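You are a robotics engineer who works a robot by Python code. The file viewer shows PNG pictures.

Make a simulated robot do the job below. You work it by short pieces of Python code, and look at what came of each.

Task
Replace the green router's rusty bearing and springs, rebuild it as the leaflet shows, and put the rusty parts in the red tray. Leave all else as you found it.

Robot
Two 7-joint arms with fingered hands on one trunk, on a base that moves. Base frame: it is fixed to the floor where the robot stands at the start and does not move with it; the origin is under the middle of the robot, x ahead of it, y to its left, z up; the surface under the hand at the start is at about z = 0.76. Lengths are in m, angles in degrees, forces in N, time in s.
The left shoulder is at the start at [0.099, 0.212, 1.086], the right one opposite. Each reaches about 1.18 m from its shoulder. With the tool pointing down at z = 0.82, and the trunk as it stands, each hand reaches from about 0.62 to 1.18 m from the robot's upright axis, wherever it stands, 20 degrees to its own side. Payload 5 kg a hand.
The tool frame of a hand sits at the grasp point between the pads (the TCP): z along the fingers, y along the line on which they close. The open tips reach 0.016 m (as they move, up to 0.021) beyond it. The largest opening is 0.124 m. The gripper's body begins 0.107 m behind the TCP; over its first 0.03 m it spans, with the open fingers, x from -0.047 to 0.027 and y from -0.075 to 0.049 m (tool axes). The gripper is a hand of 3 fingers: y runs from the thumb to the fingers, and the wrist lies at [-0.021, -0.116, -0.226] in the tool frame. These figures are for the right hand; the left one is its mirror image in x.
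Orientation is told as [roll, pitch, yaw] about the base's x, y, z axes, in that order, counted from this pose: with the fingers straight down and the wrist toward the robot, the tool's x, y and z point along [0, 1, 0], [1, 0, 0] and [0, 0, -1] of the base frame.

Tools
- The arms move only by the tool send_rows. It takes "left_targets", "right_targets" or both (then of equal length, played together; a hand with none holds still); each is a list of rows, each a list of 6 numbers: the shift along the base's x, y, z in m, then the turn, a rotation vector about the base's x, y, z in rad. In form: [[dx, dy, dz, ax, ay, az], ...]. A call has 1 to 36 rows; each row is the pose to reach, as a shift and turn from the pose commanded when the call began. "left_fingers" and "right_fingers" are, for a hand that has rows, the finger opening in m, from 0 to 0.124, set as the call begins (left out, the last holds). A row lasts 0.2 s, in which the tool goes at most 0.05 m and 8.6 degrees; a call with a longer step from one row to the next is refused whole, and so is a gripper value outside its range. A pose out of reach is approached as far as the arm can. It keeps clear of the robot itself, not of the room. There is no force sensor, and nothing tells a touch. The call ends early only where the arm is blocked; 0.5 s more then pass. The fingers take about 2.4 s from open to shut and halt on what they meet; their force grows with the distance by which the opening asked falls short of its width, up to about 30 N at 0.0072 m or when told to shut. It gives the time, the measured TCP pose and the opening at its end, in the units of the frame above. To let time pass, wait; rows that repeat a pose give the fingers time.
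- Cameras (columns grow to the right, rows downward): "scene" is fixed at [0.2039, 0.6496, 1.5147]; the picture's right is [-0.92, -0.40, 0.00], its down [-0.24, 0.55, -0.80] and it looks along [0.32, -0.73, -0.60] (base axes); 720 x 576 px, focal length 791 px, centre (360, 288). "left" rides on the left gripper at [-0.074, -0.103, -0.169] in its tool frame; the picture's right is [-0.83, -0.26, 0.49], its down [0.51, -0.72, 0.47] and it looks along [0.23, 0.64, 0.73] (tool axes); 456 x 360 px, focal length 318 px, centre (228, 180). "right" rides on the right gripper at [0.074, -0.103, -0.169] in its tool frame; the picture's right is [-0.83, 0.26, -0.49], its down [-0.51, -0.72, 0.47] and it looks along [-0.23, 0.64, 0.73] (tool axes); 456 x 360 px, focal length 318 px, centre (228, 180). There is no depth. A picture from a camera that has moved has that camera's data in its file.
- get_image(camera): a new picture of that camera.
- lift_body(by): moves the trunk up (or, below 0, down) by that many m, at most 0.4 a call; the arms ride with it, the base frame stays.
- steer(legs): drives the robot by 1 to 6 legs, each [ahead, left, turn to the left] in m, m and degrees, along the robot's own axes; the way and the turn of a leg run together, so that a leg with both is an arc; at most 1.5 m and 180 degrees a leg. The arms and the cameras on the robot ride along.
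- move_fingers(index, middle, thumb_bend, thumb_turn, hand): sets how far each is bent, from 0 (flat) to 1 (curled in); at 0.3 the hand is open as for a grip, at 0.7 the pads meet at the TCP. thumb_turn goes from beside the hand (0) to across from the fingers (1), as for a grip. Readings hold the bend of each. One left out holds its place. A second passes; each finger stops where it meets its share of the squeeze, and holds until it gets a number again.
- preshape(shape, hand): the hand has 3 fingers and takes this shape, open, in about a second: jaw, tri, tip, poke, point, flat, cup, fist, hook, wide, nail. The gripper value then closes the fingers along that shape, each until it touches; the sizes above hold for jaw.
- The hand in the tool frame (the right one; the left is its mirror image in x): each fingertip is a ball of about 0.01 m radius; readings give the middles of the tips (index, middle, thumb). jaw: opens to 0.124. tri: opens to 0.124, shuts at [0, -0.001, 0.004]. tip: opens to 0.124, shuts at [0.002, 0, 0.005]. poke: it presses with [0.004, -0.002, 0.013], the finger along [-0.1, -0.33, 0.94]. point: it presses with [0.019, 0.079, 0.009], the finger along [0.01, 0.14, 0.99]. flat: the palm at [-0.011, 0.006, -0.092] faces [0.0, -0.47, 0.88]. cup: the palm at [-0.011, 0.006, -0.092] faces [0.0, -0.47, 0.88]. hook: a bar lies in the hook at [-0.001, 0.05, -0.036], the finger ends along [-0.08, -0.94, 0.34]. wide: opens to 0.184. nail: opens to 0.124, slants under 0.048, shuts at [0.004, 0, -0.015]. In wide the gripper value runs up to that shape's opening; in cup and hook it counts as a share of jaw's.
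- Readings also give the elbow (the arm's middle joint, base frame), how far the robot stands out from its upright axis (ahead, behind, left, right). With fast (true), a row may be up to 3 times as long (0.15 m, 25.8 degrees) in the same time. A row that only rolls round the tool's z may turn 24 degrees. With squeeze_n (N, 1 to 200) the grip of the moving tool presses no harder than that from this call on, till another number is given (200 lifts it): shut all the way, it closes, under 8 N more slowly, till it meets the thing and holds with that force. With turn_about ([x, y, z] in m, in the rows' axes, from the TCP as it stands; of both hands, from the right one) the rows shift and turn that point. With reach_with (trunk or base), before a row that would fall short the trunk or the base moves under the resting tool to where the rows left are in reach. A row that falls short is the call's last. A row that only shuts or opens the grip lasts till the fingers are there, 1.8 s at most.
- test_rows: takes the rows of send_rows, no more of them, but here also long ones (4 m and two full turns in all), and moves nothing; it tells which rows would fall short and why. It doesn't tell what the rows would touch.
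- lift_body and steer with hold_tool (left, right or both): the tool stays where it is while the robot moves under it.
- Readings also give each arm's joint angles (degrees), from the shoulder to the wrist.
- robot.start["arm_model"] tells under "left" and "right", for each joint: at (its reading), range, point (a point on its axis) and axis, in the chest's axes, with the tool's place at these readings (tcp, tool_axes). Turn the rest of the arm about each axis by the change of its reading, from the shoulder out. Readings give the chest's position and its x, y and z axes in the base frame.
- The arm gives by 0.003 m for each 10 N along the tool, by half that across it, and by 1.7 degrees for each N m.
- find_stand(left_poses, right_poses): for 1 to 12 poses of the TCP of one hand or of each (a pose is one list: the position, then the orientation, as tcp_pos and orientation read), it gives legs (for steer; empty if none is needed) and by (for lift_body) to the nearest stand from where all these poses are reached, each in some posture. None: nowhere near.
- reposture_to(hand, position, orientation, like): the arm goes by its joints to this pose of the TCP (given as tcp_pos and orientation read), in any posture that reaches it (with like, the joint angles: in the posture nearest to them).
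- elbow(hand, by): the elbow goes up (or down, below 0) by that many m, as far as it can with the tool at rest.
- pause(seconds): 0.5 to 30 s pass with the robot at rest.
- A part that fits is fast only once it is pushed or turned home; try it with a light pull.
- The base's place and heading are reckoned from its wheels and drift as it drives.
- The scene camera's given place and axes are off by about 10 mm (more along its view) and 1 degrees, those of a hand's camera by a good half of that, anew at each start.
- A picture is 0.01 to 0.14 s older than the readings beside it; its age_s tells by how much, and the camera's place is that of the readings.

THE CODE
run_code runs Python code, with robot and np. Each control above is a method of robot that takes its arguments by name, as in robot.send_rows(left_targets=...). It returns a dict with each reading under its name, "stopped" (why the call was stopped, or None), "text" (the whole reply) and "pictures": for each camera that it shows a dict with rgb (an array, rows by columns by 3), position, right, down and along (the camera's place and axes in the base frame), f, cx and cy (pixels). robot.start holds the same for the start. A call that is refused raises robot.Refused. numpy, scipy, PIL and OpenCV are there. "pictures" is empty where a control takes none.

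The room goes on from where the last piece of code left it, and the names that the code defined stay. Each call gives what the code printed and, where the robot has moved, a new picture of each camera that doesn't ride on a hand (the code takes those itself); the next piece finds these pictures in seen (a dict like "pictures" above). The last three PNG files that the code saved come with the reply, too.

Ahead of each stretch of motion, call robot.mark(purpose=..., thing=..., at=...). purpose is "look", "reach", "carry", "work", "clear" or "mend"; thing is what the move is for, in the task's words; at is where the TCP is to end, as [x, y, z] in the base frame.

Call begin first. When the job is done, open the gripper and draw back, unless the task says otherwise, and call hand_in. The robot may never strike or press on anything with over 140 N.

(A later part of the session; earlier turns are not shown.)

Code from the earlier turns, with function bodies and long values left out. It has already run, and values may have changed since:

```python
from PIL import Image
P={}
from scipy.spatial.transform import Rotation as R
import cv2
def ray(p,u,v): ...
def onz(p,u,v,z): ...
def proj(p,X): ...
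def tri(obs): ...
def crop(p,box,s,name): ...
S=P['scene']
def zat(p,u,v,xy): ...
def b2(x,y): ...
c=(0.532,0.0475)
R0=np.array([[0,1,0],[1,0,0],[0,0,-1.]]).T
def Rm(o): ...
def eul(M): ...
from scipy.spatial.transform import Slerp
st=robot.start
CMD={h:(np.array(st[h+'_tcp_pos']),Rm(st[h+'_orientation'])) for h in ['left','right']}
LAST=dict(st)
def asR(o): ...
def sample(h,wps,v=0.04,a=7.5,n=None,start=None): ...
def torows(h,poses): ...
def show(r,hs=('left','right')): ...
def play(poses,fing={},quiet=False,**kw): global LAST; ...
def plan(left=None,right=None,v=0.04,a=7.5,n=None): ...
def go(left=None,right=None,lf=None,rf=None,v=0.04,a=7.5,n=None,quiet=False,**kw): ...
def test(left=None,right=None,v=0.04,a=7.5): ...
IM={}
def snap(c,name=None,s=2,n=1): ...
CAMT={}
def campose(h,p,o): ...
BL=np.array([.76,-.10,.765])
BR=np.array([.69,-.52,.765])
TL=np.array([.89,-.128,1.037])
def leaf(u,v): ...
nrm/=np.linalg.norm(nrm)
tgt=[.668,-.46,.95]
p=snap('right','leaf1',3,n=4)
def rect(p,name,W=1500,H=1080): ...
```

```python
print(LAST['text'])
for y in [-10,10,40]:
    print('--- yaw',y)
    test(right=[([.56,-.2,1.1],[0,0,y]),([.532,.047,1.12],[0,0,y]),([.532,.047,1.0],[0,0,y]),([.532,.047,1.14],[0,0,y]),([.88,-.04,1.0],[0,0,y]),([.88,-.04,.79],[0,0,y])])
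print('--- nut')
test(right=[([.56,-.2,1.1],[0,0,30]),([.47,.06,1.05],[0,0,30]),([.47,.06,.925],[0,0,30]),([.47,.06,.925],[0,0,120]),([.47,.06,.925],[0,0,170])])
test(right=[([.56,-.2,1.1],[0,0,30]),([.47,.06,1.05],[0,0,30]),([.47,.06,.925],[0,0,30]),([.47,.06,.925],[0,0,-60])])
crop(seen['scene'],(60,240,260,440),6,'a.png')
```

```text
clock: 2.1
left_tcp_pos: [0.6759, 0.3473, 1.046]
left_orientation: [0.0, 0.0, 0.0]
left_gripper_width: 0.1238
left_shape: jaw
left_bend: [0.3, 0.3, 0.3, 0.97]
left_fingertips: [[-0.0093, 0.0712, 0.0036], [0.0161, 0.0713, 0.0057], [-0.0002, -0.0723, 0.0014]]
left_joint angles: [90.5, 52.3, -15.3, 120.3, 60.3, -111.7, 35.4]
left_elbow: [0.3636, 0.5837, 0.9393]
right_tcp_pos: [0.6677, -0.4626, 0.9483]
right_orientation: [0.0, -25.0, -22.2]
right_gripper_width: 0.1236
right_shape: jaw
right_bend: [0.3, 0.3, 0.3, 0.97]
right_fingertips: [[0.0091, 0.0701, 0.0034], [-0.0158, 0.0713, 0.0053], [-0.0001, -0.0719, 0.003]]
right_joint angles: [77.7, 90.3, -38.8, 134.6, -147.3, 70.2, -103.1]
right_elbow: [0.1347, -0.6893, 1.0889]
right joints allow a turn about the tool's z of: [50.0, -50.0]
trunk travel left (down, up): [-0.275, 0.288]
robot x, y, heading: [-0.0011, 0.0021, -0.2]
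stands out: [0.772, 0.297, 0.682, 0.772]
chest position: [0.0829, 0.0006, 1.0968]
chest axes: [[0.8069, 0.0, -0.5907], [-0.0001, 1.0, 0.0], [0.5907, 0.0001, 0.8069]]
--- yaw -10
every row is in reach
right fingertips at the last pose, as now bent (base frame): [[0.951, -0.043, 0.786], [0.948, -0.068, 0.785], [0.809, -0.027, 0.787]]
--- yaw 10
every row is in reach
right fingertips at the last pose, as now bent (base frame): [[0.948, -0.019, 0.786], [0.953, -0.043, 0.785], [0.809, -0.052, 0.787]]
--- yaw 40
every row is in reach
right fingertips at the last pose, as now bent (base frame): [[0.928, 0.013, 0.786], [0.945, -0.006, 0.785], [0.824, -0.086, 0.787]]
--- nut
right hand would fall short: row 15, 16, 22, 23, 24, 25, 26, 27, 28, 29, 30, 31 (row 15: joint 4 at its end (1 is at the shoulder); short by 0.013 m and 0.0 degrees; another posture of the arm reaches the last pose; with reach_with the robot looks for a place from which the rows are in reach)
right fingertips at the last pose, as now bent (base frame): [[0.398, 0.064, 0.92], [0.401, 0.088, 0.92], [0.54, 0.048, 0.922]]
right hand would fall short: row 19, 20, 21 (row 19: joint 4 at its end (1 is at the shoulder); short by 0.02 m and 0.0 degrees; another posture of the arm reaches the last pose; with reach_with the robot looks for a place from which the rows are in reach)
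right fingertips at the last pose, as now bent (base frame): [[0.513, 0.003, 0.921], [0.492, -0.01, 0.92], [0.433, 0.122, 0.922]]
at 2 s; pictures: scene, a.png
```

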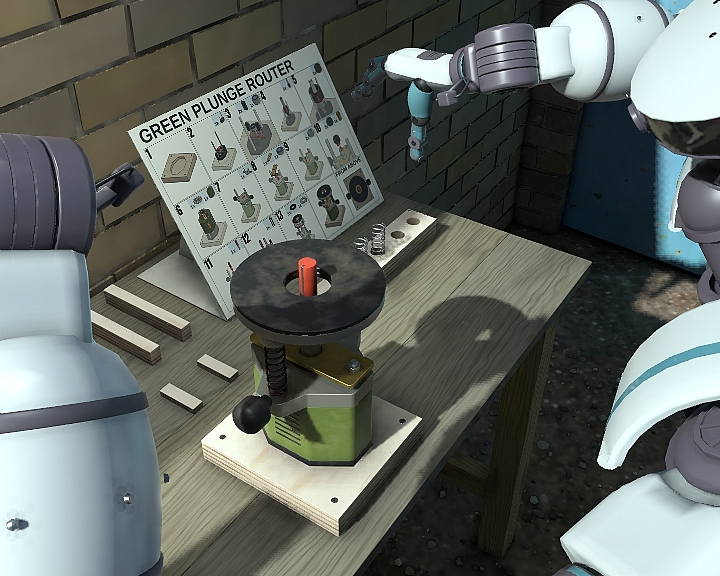

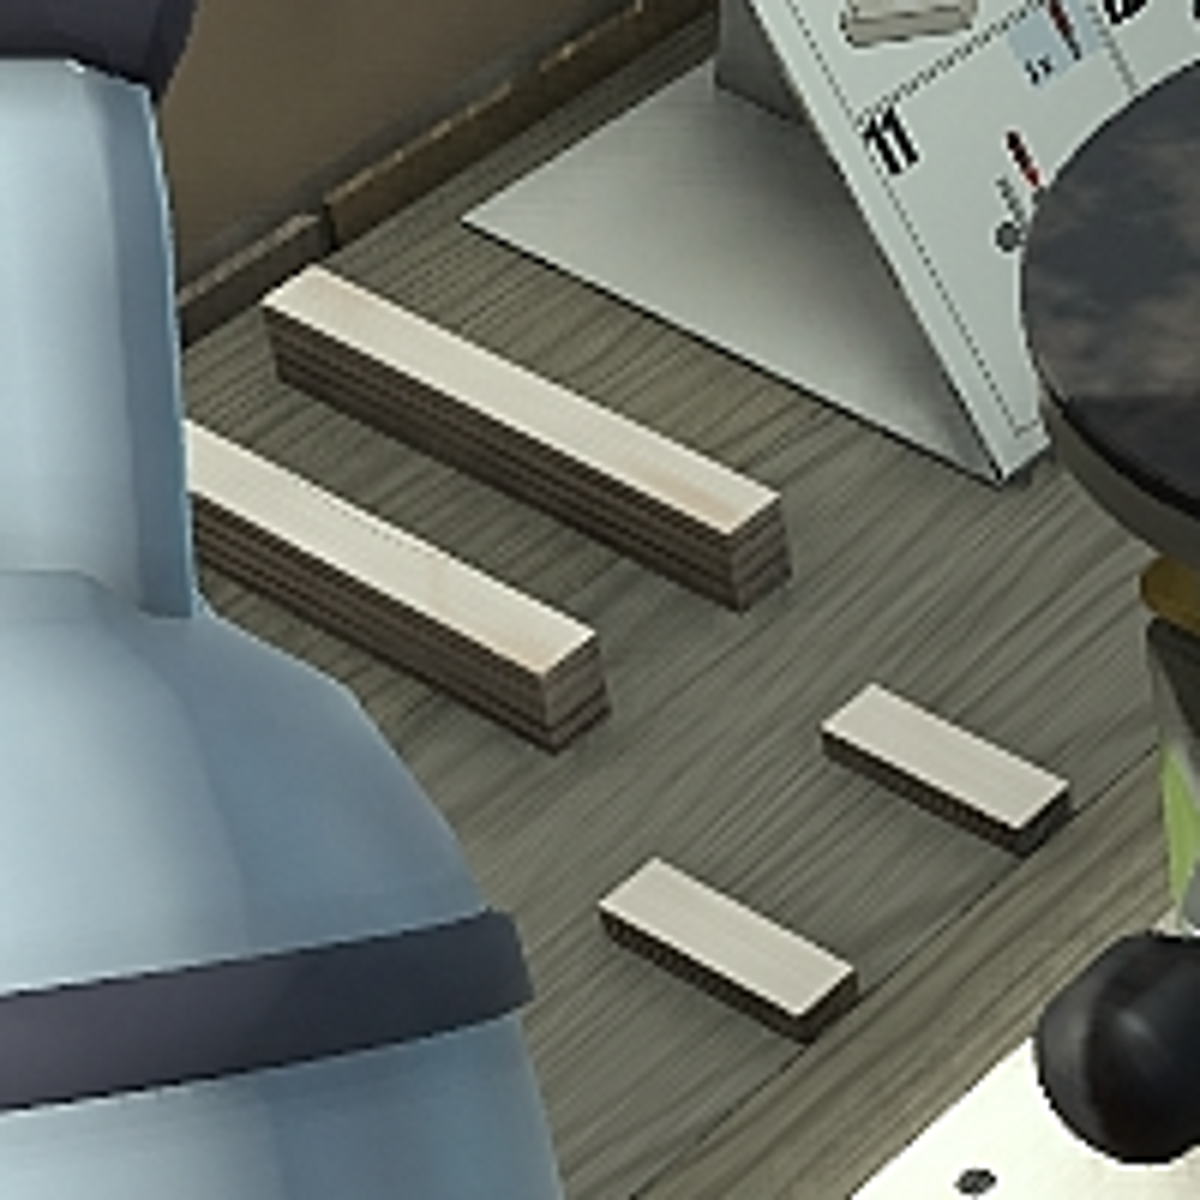

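```python
AM=robot.start['arm_model']
def fk(h,q,chest=None,jac=False):
    m=AM[h]; cp,cA=chest or (np.array(LAST['chest position']),np.array(LAST['chest axes']).T)
    Rr_=np.eye(3);t=np.zeros(3);pts=[];axs=[]
    for i in range(7):
        a=np.array(m['axis'][i]);a/=np.linalg.norm(a);pt=np.array(m['point'][i])
        pts.append(cp+cA@(Rr_@pt+t));axs.append(cA@Rr_@a)
        Ri=cv2.Rodrigues(a*np.radians(q[i]-m['at'][i]))[0]
        t=Rr_@(pt-Ri@pt)+t;Rr_=Rr_@Ri
    p=cp+cA@(Rr_@np.array(m['tcp'])+t); M=cA@Rr_@np.array(m['tool_axes']).T
    if jac: return p,M,np.array(pts),np.array(axs)
    return p,M
p,M=fk('right',LAST['right_joint angles']);print(p,eul(M))
def ik(h,p,M,q0,chest=None,it=60,w0=0.15):
    rg=np.array(AM[h]['range']);q=np.array(q0,float);mid=rg.mean(1);hw=(rg[:,1]-rg[:,0])/2
    for k in range(it):
        pp,MM,pts,axs=fk(h,q,chest,True)
        e=np.r_[p-pp,0.3*cv2.Rodrigues(M@MM.T)[0].ravel()]
        J=np.r_[np.cross(axs,pp-pts).T,0.3*axs.T]
        x=(q-mid)/hw
        W=1/(1+20*x**8)
        Jp=(W[:,None]*J.T)@np.linalg.inv((J*W)@J.T+1e-5*np.eye(6))
        g=-w0*np.sign(x)*np.abs(x)**7*(k<it-8)
        dq=Jp@e+(np.eye(7)-Jp@J)@g
        dq=np.degrees(dq);dq*=min(1,10/np.abs(dq).max()) if np.abs(dq).max()>0 else 1
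        q=np.clip(q+dq,rg[:,0]+2,rg[:,1]-2)
    return q,np.linalg.norm(e)
cp0,cA0=np.array(LAST['chest position']),np.array(LAST['chest axes']).T
for back,up in [(0,0),(.12,0),(.12,.1)]:
  ch=(cp0+[-back,0,up],cA0)
  print('=== back',back,up)
  for h,pos in [('right',[.47,.06,.925]),('right',[.532,.047,1.1]),('left',[.47,.06,.925]),('right',[.88,-.04,.79])]:
    sg=1 if h=='right' else -1
    q,e=ik(h,np.array(pos),Rm([0,0,20*sg]),st[h+'_joint angles'],ch)
    out={}
    for d in [1,-1]:
        qq=q
        for y in range(20,20+d*180,d*20):
            qq,e=ik(h,np.array(pos),Rm([0,0,y*sg]),qq,ch,it=25)
            out[y]=(e,qq)
    ok=[y for y in sorted(out) if out[y][0]<.002]
    print(h,pos,[y*sg for y in ok],q.round())
```

```text
[ 0.6673 -0.4613  0.9482] [  0.0846 -25.0349 -22.0599]
=== back 0 0
right [0.47, 0.06, 0.925] [-140, -120, -100, -80, -60, -40, -20, 60, 80] [ 141.   29.  -91.  142. -114.   88.  -82.]
right [0.532, 0.047, 1.1] [-140, -120, -60, -40, -20, 0, 20, 40, 60, 80] [ 146.   33.  -74.  130.  -96.   92. -102.]
left [0.47, 0.06, 0.925] [60, -80, -100, -120, -140, -160, -180] [134.  52. -84. 142.  66. -86.  82.]
right [0.88, -0.04, 0.79] [-140, -120, -100, -80, -60, -40, -20, 0, 20, 40] [ 128.   34. -101.   92. -116.   53. -131.]
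=== back 0.12 0
right [0.47, 0.06, 0.925] [-140, -120, -100, -80, -60, -40, -20, 0, 20, 40, 60] [ 135.   33.  -89.  131. -117.   82.  -99.]
right [0.532, 0.047, 1.1] [-80, -60, -40, -20, 0, 20, 40, 60] [ 142.   32.  -76.  116. -101.   88. -115.]
left [0.47, 0.06, 0.925] [80, 60, 40, 20, 0, -20, -40, -60, -80, -100, -120, -140, -160, -180] [127.  50. -81. 137.  64. -82.  68.]
right [0.88, -0.04, 0.79] [-80, -60, -40, -20, 0, 20] [ 130.   23. -107.   66.  -99.   44. -148.]
=== back 0.12 0.1
right [0.47, 0.06, 0.925] [-140, -120, -100, -80, -60, -40, -20, 0, 20, 40, 60] [ 130.   32.  -99.  132. -129.   78.  -94.]
right [0.532, 0.047, 1.1] [-140, -120, -100, -80, -60, -40, -20, 0, 20, 40, 60] [ 137.   34.  -83.  122. -110.   83. -111.]
left [0.47, 0.06, 0.925] [60, 40, 20, 0, -20, -40, -60, -80, -100, -120, -140, -160, -180] [111.  50. -79. 138.  49. -81.  67.]
right [0.88, -0.04, 0.79] [-80, -60, -40, -20, 0, 20] [ 124.   20. -110.   62. -102.   37. -146.]
at 2 s; pictures: none, as the robot has not moved
```

```python
robot.mark(purpose='reach',thing="router's base",at=[.548,-.46,.95])
r=robot.steer(legs=[[-.12,0,0]]);LAST=r
print(r['text'])
for h in CMD: CMD[h]=(np.array(r[h+'_tcp_pos']),Rm(r[h+'_orientation']))
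p=snap('left','L1',2,n=2);p=snap('right','R1',2,n=2)
```

```text
clock: 4.0
left_tcp_pos: [0.5564, 0.3474, 1.0462]
left_orientation: [0.0, 0.1, 0.0]
left_gripper_width: 0.1235
left_shape: jaw
left_bend: [0.3, 0.3, 0.3, 0.97]
left_fingertips: [[-0.0093, 0.0712, 0.0036], [0.0161, 0.0713, 0.0057], [-0.0002, -0.0723, 0.0014]]
left_joint angles: [90.5, 52.3, -15.3, 120.3, 60.3, -111.7, 35.4]
left_elbow: [0.245, 0.5805, 0.939]
right_tcp_pos: [0.5462, -0.4604, 0.9487]
right_orientation: [-0.1, -25.2, -22.2]
right_gripper_width: 0.1236
right_shape: jaw
right_bend: [0.3, 0.3, 0.3, 0.97]
right_fingertips: [[0.0091, 0.0701, 0.0034], [-0.0158, 0.0713, 0.0053], [-0.0001, -0.0719, 0.003]]
right_joint angles: [77.7, 90.2, -38.8, 134.7, -147.7, 70.5, -103.0]
right_elbow: [0.0134, -0.6931, 1.0911]
trunk travel left (down, up): [-0.274, 0.289]
robot x, y, heading: [-0.1183, -0.0003, 0.2]
stands out: [0.773, 0.297, 0.682, 0.772]
chest position: [-0.0372, 0.0005, 1.0972]
chest axes: [[0.8067, -0.0003, -0.591], [0.0004, 1.0, 0.0], [0.591, -0.0002, 0.8067]]
at 4 s; pictures: scene, L1.png, R1.png
```

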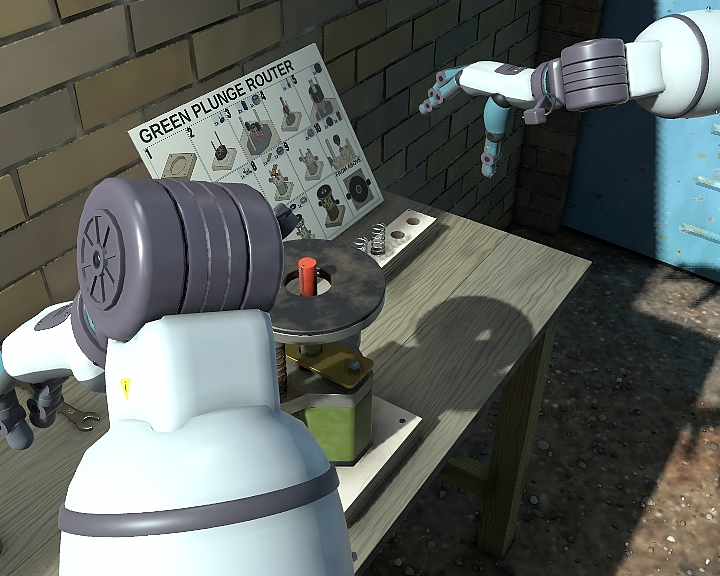

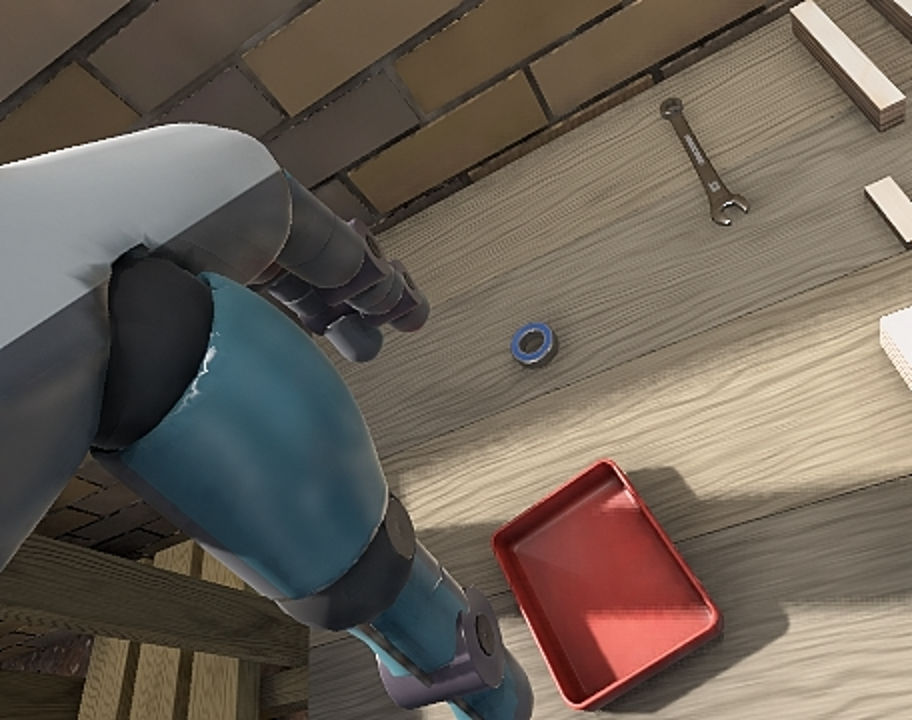

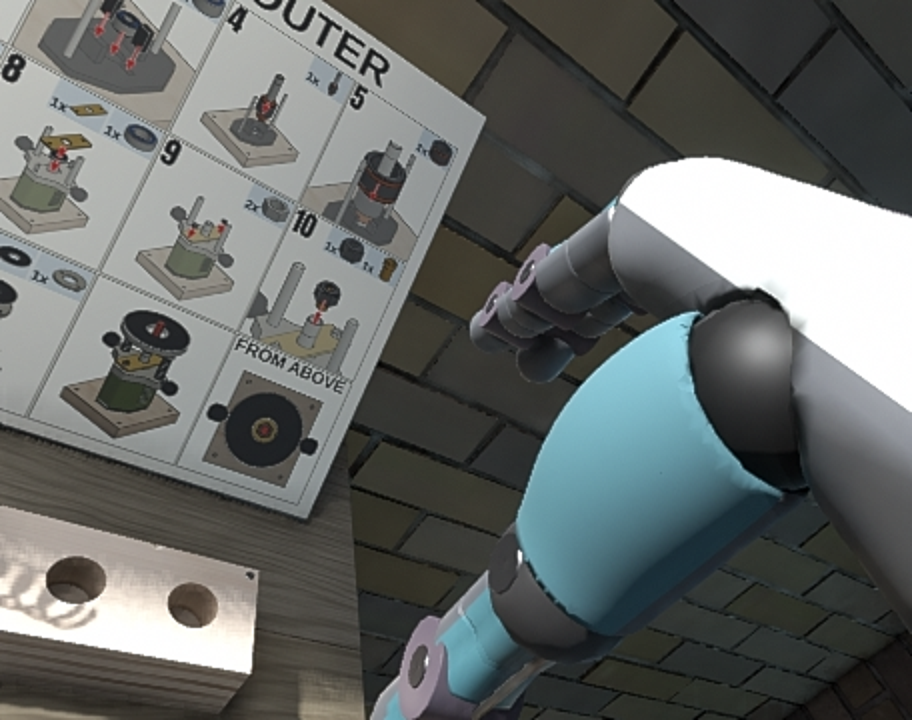

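```python
RC=np.array([.532,.047])
def segdist(a,b,c,d):
    t=np.linspace(0,1,25)[:,None];A=a+(b-a)*t;B=c+(d-c)*t
    return np.linalg.norm(A[:,None]-B[None],axis=2).min()
def handpts(h,p,M):
    sx=1 if h=='right' else -1
    T=np.array([[.009*sx,.08,.014],[-.016*sx,.08,.014],[0,-.08,.012],[0,.08,-.06],[0,-.08,-.06]])
    return p+T@M.T
res=[]
for yaw in [-30,-45,-60,-75]:
  for pit in [-25,-40,-55]:
    for D in [.33,.38]:
        M=Rm([0,pit,yaw]);cp=campose('left',[0,0,0],M)
        o,d=ray(cp,350,190)
        C=np.r_[RC,.96]-D*d;p=C-cp['position']
        q,e=ik('left',p,M,LAST['left_joint angles'])
        pp,MM,pts,axs=fk('left',q,jac=True)
        los=min(segdist(S['position'],np.r_[RC,.93],pts[3],pts[5]),segdist(S['position'],np.r_[RC,.93],pts[5],p))
        hp=handpts('left',p,M)
        print(yaw,pit,D,'tcp',p.round(3),'cam',C.round(2),'e',round(e,3),'los',round(los,2),'clr',np.linalg.norm(hp[:,:2]-RC,axis=1).min().round(3),'elb',pts[3].round(2),q.round())
```

```text
-30 -25 0.33 tcp [0.491 0.181 1.045] cam [0.31 0.2  1.15] e 0.0 los 0.0 clr 0.09 elb [0.18 0.62 0.94] [ 82.  61. -18. 141.  65. -74.  34.]
-30 -25 0.38 tcp [0.458 0.204 1.075] cam [0.28 0.22 1.18] e 0.006 los 0.0 clr 0.11 elb [0.14 0.65 0.97] [ 81.  67. -12. 142.  73. -73.  34.]
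-30 -40 0.33 tcp [0.475 0.19  1.016] cam [0.28 0.22 1.08] e 0.061 los 0.04 clr 0.1 elb [0.12 0.52 0.75] [ 54.  39.   9. 142.  54. -73.  16.]
-30 -40 0.38 tcp [0.437 0.216 1.034] cam [0.24 0.25 1.1 ] e 0.093 los 0.05 clr 0.132 elb [0.08 0.55 0.76] [ 49.  44.  19. 142.  63. -73.  17.]
-30 -55 0.33 tcp [0.466 0.195 0.983] cam [0.26 0.23 0.99] e 0.079 los 0.07 clr 0.114 elb [0.04 0.33 0.62] [ 40.  13.  21. 142.  57. -67. -12.]
-30 -55 0.38 tcp [0.425 0.223 0.988] cam [0.22 0.26 1.  ] e 0.112 los 0.09 clr 0.153 elb [0.01 0.33 0.62] [ 36.  13.  30. 142.  65. -69. -14.]
-45 -25 0.33 tcp [0.527 0.187 1.045] cam [0.36 0.25 1.15] e 0.0 los 0.03 clr 0.09 elb [0.2  0.59 0.89] [ 78.  53. -12. 130.  79. -73.   9.]
-45 -25 0.38 tcp [0.501 0.218 1.075] cam [0.33 0.28 1.18] e 0.0 los 0.02 clr 0.11 elb [0.17 0.62 0.92] [ 78.  59.  -7. 131.  86. -73.   9.]
-45 -40 0.33 tcp [0.514 0.2   1.016] cam [0.33 0.28 1.08] e 0.0 los 0.06 clr 0.1 elb [0.15 0.5  0.74] [ 58.  36.  10. 135.  74. -72.  -4.]
-45 -40 0.38 tcp [0.484 0.235 1.034] cam [0.3  0.32 1.1 ] e 0.0 los 0.07 clr 0.132 elb [0.12 0.53 0.76] [ 55.  41.  17. 136.  81. -72.  -4.]
-45 -55 0.33 tcp [0.507 0.207 0.983] cam [0.32 0.29 0.99] e 0.0 los 0.08 clr 0.114 elb [0.1  0.36 0.65] [ 48.  17.  22. 135.  77. -70. -24.]
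-45 -55 0.38 tcp [0.474 0.245 0.988] cam [0.28 0.33 1.  ] e 0.0 los 0.1 clr 0.153 elb [0.08 0.39 0.65] [ 45.  20.  29. 137.  84. -71. -24.]
-60 -25 0.33 tcp [0.564 0.183 1.045] cam [0.42 0.29 1.15] e 0.0 los 0.1 clr 0.09 elb [0.24 0.57 0.89] [ 83.  49. -15. 118.  92. -74. -10.]
-60 -25 0.38 tcp [0.546 0.22  1.075] cam [0.4  0.33 1.18] e 0.0 los 0.1 clr 0.11 elb [0.21 0.6  0.92] [ 84.  54. -13. 117.  98. -75. -12.]
-60 -40 0.33 tcp [0.554 0.199 1.016] cam [0.4  0.32 1.08] e 0.0 los 0.09 clr 0.1 elb [0.19 0.5  0.77] [ 65.  37.   5. 121.  91. -73. -21.]
-60 -40 0.38 tcp [0.534 0.241 1.034] cam [0.38 0.37 1.1 ] e 0.0 los 0.1 clr 0.132 elb [0.17 0.53 0.79] [ 63.  42.   9. 121.  97. -74. -22.]
-60 -55 0.33 tcp [0.549 0.208 0.983] cam [0.39 0.34 0.99] e 0.0 los 0.1 clr 0.114 elb [0.15 0.4  0.68] [ 55.  22.  17. 121.  94. -73. -34.]
-60 -55 0.38 tcp [0.527 0.253 0.988] cam [0.37 0.39 1.  ] e 0.0 los 0.12 clr 0.153 elb [0.13 0.43 0.69] [ 53.  26.  22. 120. 100. -74. -35.]
-75 -25 0.33 tcp [0.598 0.17  1.045] cam [0.48 0.31 1.15] e 0.0 los 0.12 clr 0.09 elb [0.28 0.55 0.92] [ 91.  46. -24. 105. 105. -78. -28.]
-75 -25 0.38 tcp [0.591 0.21  1.075] cam [0.48 0.35 1.18] e 0.0 los 0.13 clr 0.11 elb [0.26 0.57 0.94] [ 94.  50. -24. 103. 110. -79. -29.]
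-75 -40 0.33 tcp [0.593 0.188 1.016] cam [0.47 0.35 1.08] e 0.0 los 0.12 clr 0.1 elb [0.24 0.5  0.81] [ 75.  38.  -5. 106. 106. -77. -35.]
-75 -40 0.38 tcp [0.584 0.234 1.034] cam [0.46 0.4  1.1 ] e 0.0 los 0.14 clr 0.132 elb [0.23 0.53 0.83] [ 75.  42.  -3. 104. 111. -79. -37.]
-75 -55 0.33 tcp [0.59  0.198 0.983] cam [0.47 0.37 0.99] e 0.0 los 0.13 clr 0.114 elb [0.21 0.43 0.73] [ 64.  27.   8. 105. 108. -78. -44.]
-75 -55 0.38 tcp [0.581 0.247 0.988] cam [0.46 0.42 1.  ] e 0.0 los 0.15 clr 0.153 elb [0.2  0.46 0.74] [ 64.  31.  10. 103. 113. -80. -46.]
at 4 s; pictures: none, as the robot has not moved
```

```python
WL=([.585,.24,1.035],[0,-38,-75])
robot.mark(purpose='reach',thing="router's base",at=[.53,-.27,1.0])
r=go(left=[WL],right=[([.53,-.27,1.0],[0,0,18])])
p=snap('left','L2',3,n=2);p=snap('right','R2',3,n=2)
```

```text
t 6.9 stopped: None
left [0.5838, 0.2402, 1.0353] [-0.4, -38.1, -74.9] w 0.1235 q [75.7, 40.4, -1.3, 104.0, 108.4, -82.4, -35.3] err [-1.2  0.2  0.3]
right [0.5299, -0.2716, 0.9986] [-0.3, 0.1, 18.0] w 0.1236 q [98.4, 63.9, -36.5, 125.9, -106.1, 89.9, -146.2] err [-0.1 -1.6 -1.4]
at 7 s; pictures: scene, L2.png, R2.png
```

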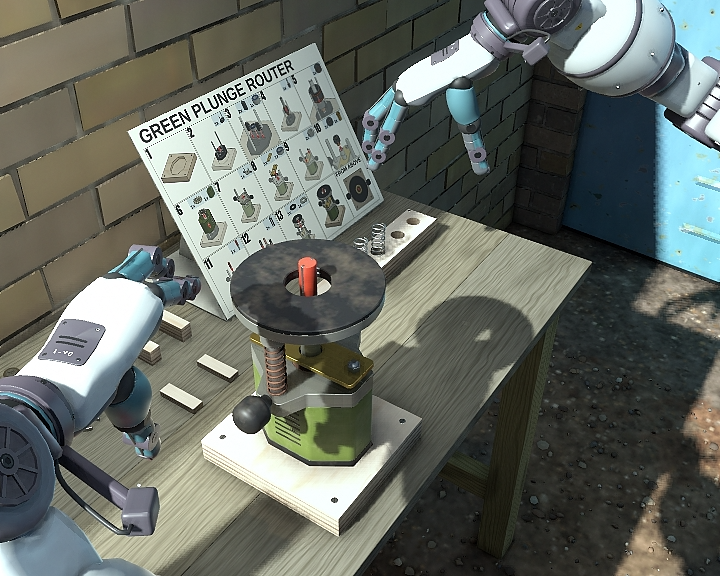

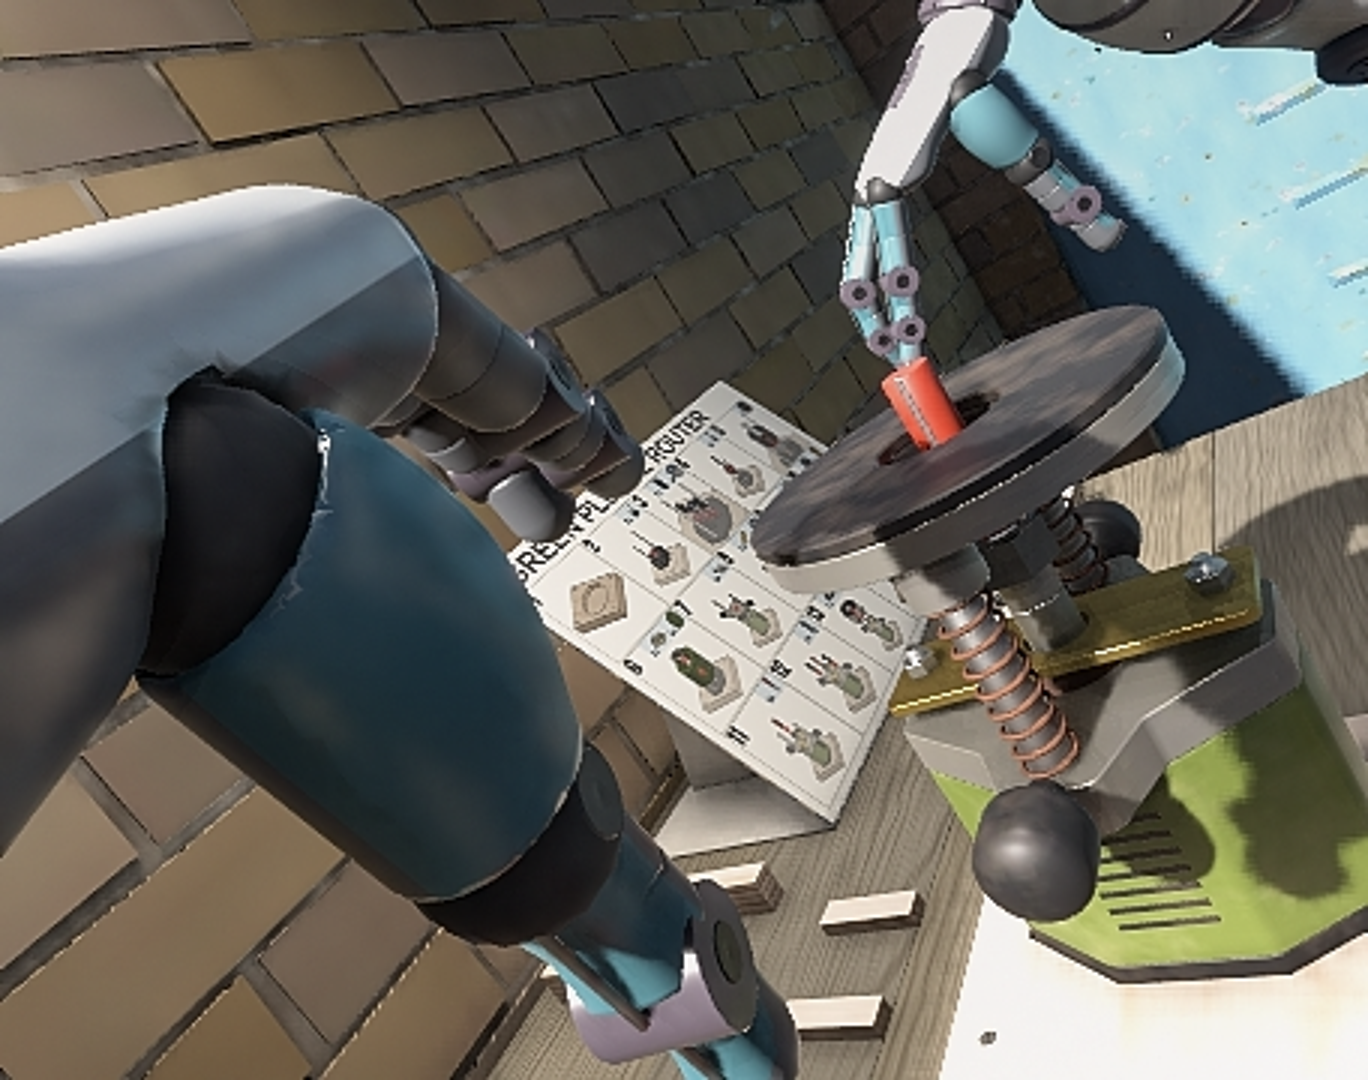

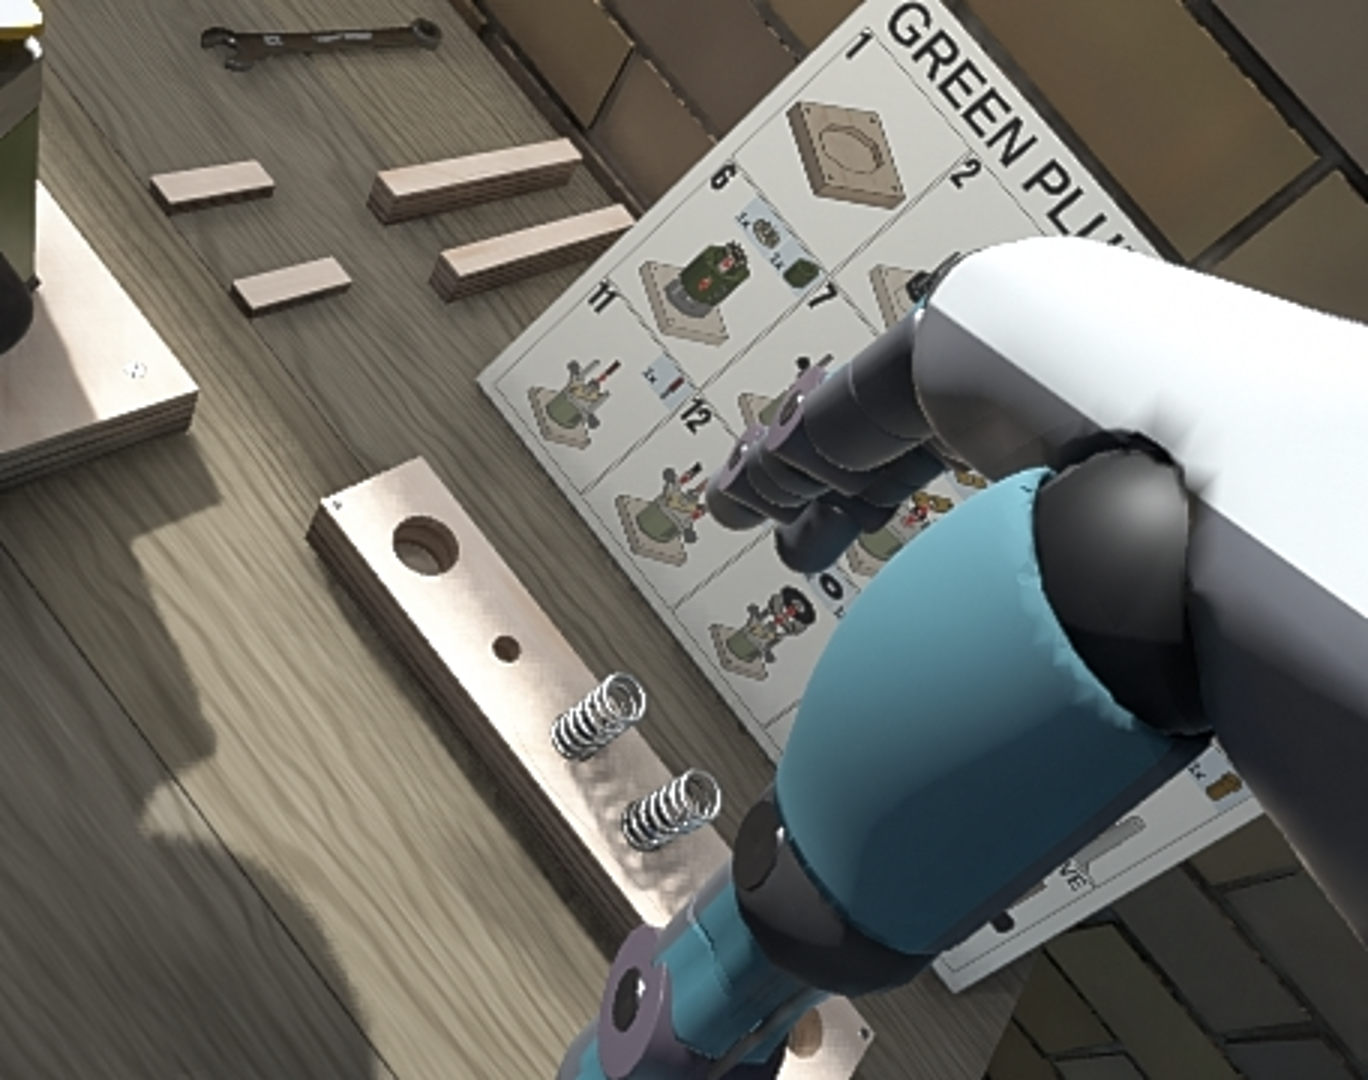

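```python
RD={}
def snap(c,name=None,s=2,n=2):
    rs=[robot.get_image(camera=c) for i in range(n)]
    ps=[r['pictures'][c] for r in rs]
    p=dict(ps[-1]);p['cam']=c
    if n>1: p['rgb']=np.mean([q['rgb'].astype(float) for q in ps],0).round().astype(np.uint8)
    if c!='scene': p['cmd']=(CMD[c][0].copy(),CMD[c][1].copy()); p['read']=(np.array(LAST[c+'_tcp_pos']),Rm(LAST[c+'_orientation']))
    if name: IM[name]=p
    if s:
        im=Image.fromarray(p['rgb']); im.resize((int(im.width*s),int(im.height*s)),Image.BICUBIC).save((name or c)+'.png')
    return p
for k in IM: IM[k]['cam']='left' if k[0]=='L' else 'right'
IM['L0']=dict(P['left'],cam='left');IM['R0']=dict(P['right'],cam='right')
robot.mark(purpose='reach',thing="router's base",at=[.48,-.07,1.08])
r=go(right=[([.48,-.07,1.085],[0,0,12])])
p=snap('scene','S3',0,n=4);p=snap('right','R3',3)
print(robot.get_image(camera='right').keys())
print({k:v for k,v in p.items() if k!='rgb'})
```

```text
t 8.8 stopped: None
right [0.4813, -0.0729, 1.0841] [0.0, 0.1, 12.2] w 0.1236 q [130.6, 43.7, -60.3, 128.7, -102.8, 101.6, -112.7] err [ 1.3 -2.9 -0.9]
dict_keys(['stopped', 'text', 'taken', 'pictures'])
{'position': array([ 0.3643, -0.0213,  1.2537]), 'right': array([ 0.4313, -0.7567,  0.4914]), 'down': array([-0.6005, -0.6472, -0.4696]), 'along': array([ 0.6734, -0.0926, -0.7335]), 'f': 318.3, 'cx': 228.0, 'cy': 180.0, 'age_s': 0.108, 'cam': 'right', 'cmd': (array([ 0.48 , -0.07 ,  1.085]), array([[-0.2079,  0.9781,  0.    ],
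       [ 0.9781,  0.2079, -0.    ],
       [-0.    , -0.    , -1.    ]])), 'read': (array([ 0.4813, -0.0729,  1.0841]), array([[-0.2113,  0.9774, -0.0017],
       [ 0.9774,  0.2113, -0.0004],
       [ 0.    , -0.0017, -1.    ]]))}
at 9 s; pictures: scene, R3.png
```

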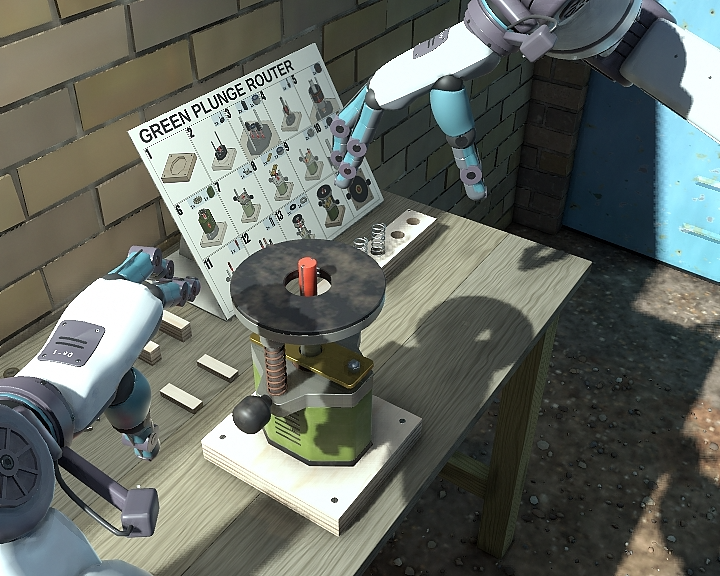

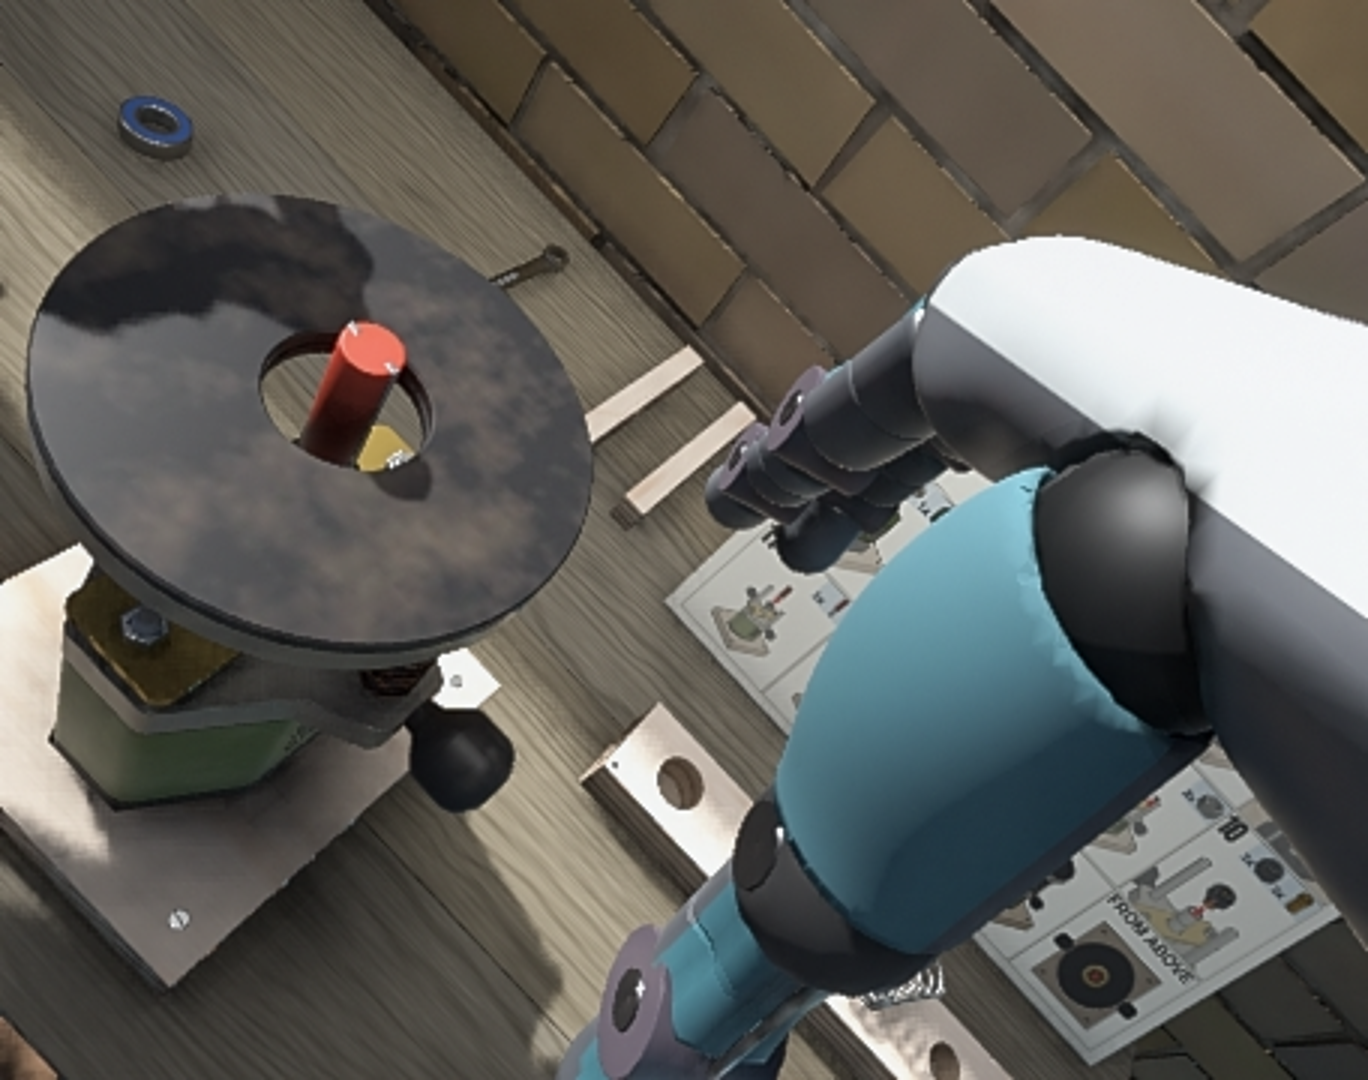

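```python
import time, os
print(os.cpu_count())
for i in range(2):
    p=robot.get_image(camera='right')['pictures']['right'];print(p['position'],p['along'])
IM['S0']=dict(P['scene'],cam='scene')
# leaflet plane matching
def warp(p,O,U,V,W,H):
    uu,vv=np.meshgrid(np.arange(W),np.arange(H))
    X=O+uu[...,None]*U+vv[...,None]*V-p['position']
    a=X@p['along']; a=np.where(a<1e-3,1e-3,a); mx=p['cx']+p['f']*(X@p['right'])/a-.5; my=p['cy']+p['f']*(X@p['down'])/a-.5
    return cv2.remap(p['rgb'],mx.astype('f4'),my.astype('f4'),cv2.INTER_CUBIC),mx+.5,my+.5
def montage(items,name,cols=None):
    ims=[Image.fromarray(i) if isinstance(i,np.ndarray) else i for i in items];cols=cols or len(ims)
    w=max(i.width for i in ims);h=max(i.height for i in ims);rows=(len(ims)+cols-1)//cols
    M=Image.new('RGB',(w*cols,h*rows))
    for k,i in enumerate(ims): M.paste(i,((k%cols)*w,(k//cols)*h))
    M.save(name)
tops=[warp(IM[k],np.array([1.05,.6,.76]),np.array([0,-.002,0]),np.array([-.002,0,0]),600,380)[0] for k in ['S0','S3','L0','L1','L2','R0','R2','R3']]
montage(tops,'a.png',2)
```

```text
2
[ 0.3643 -0.0213  1.2537] [ 0.6734 -0.0926 -0.7335]
[ 0.3643 -0.0213  1.2537] [ 0.6734 -0.0926 -0.7335]
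at 9 s; pictures: a.png
```

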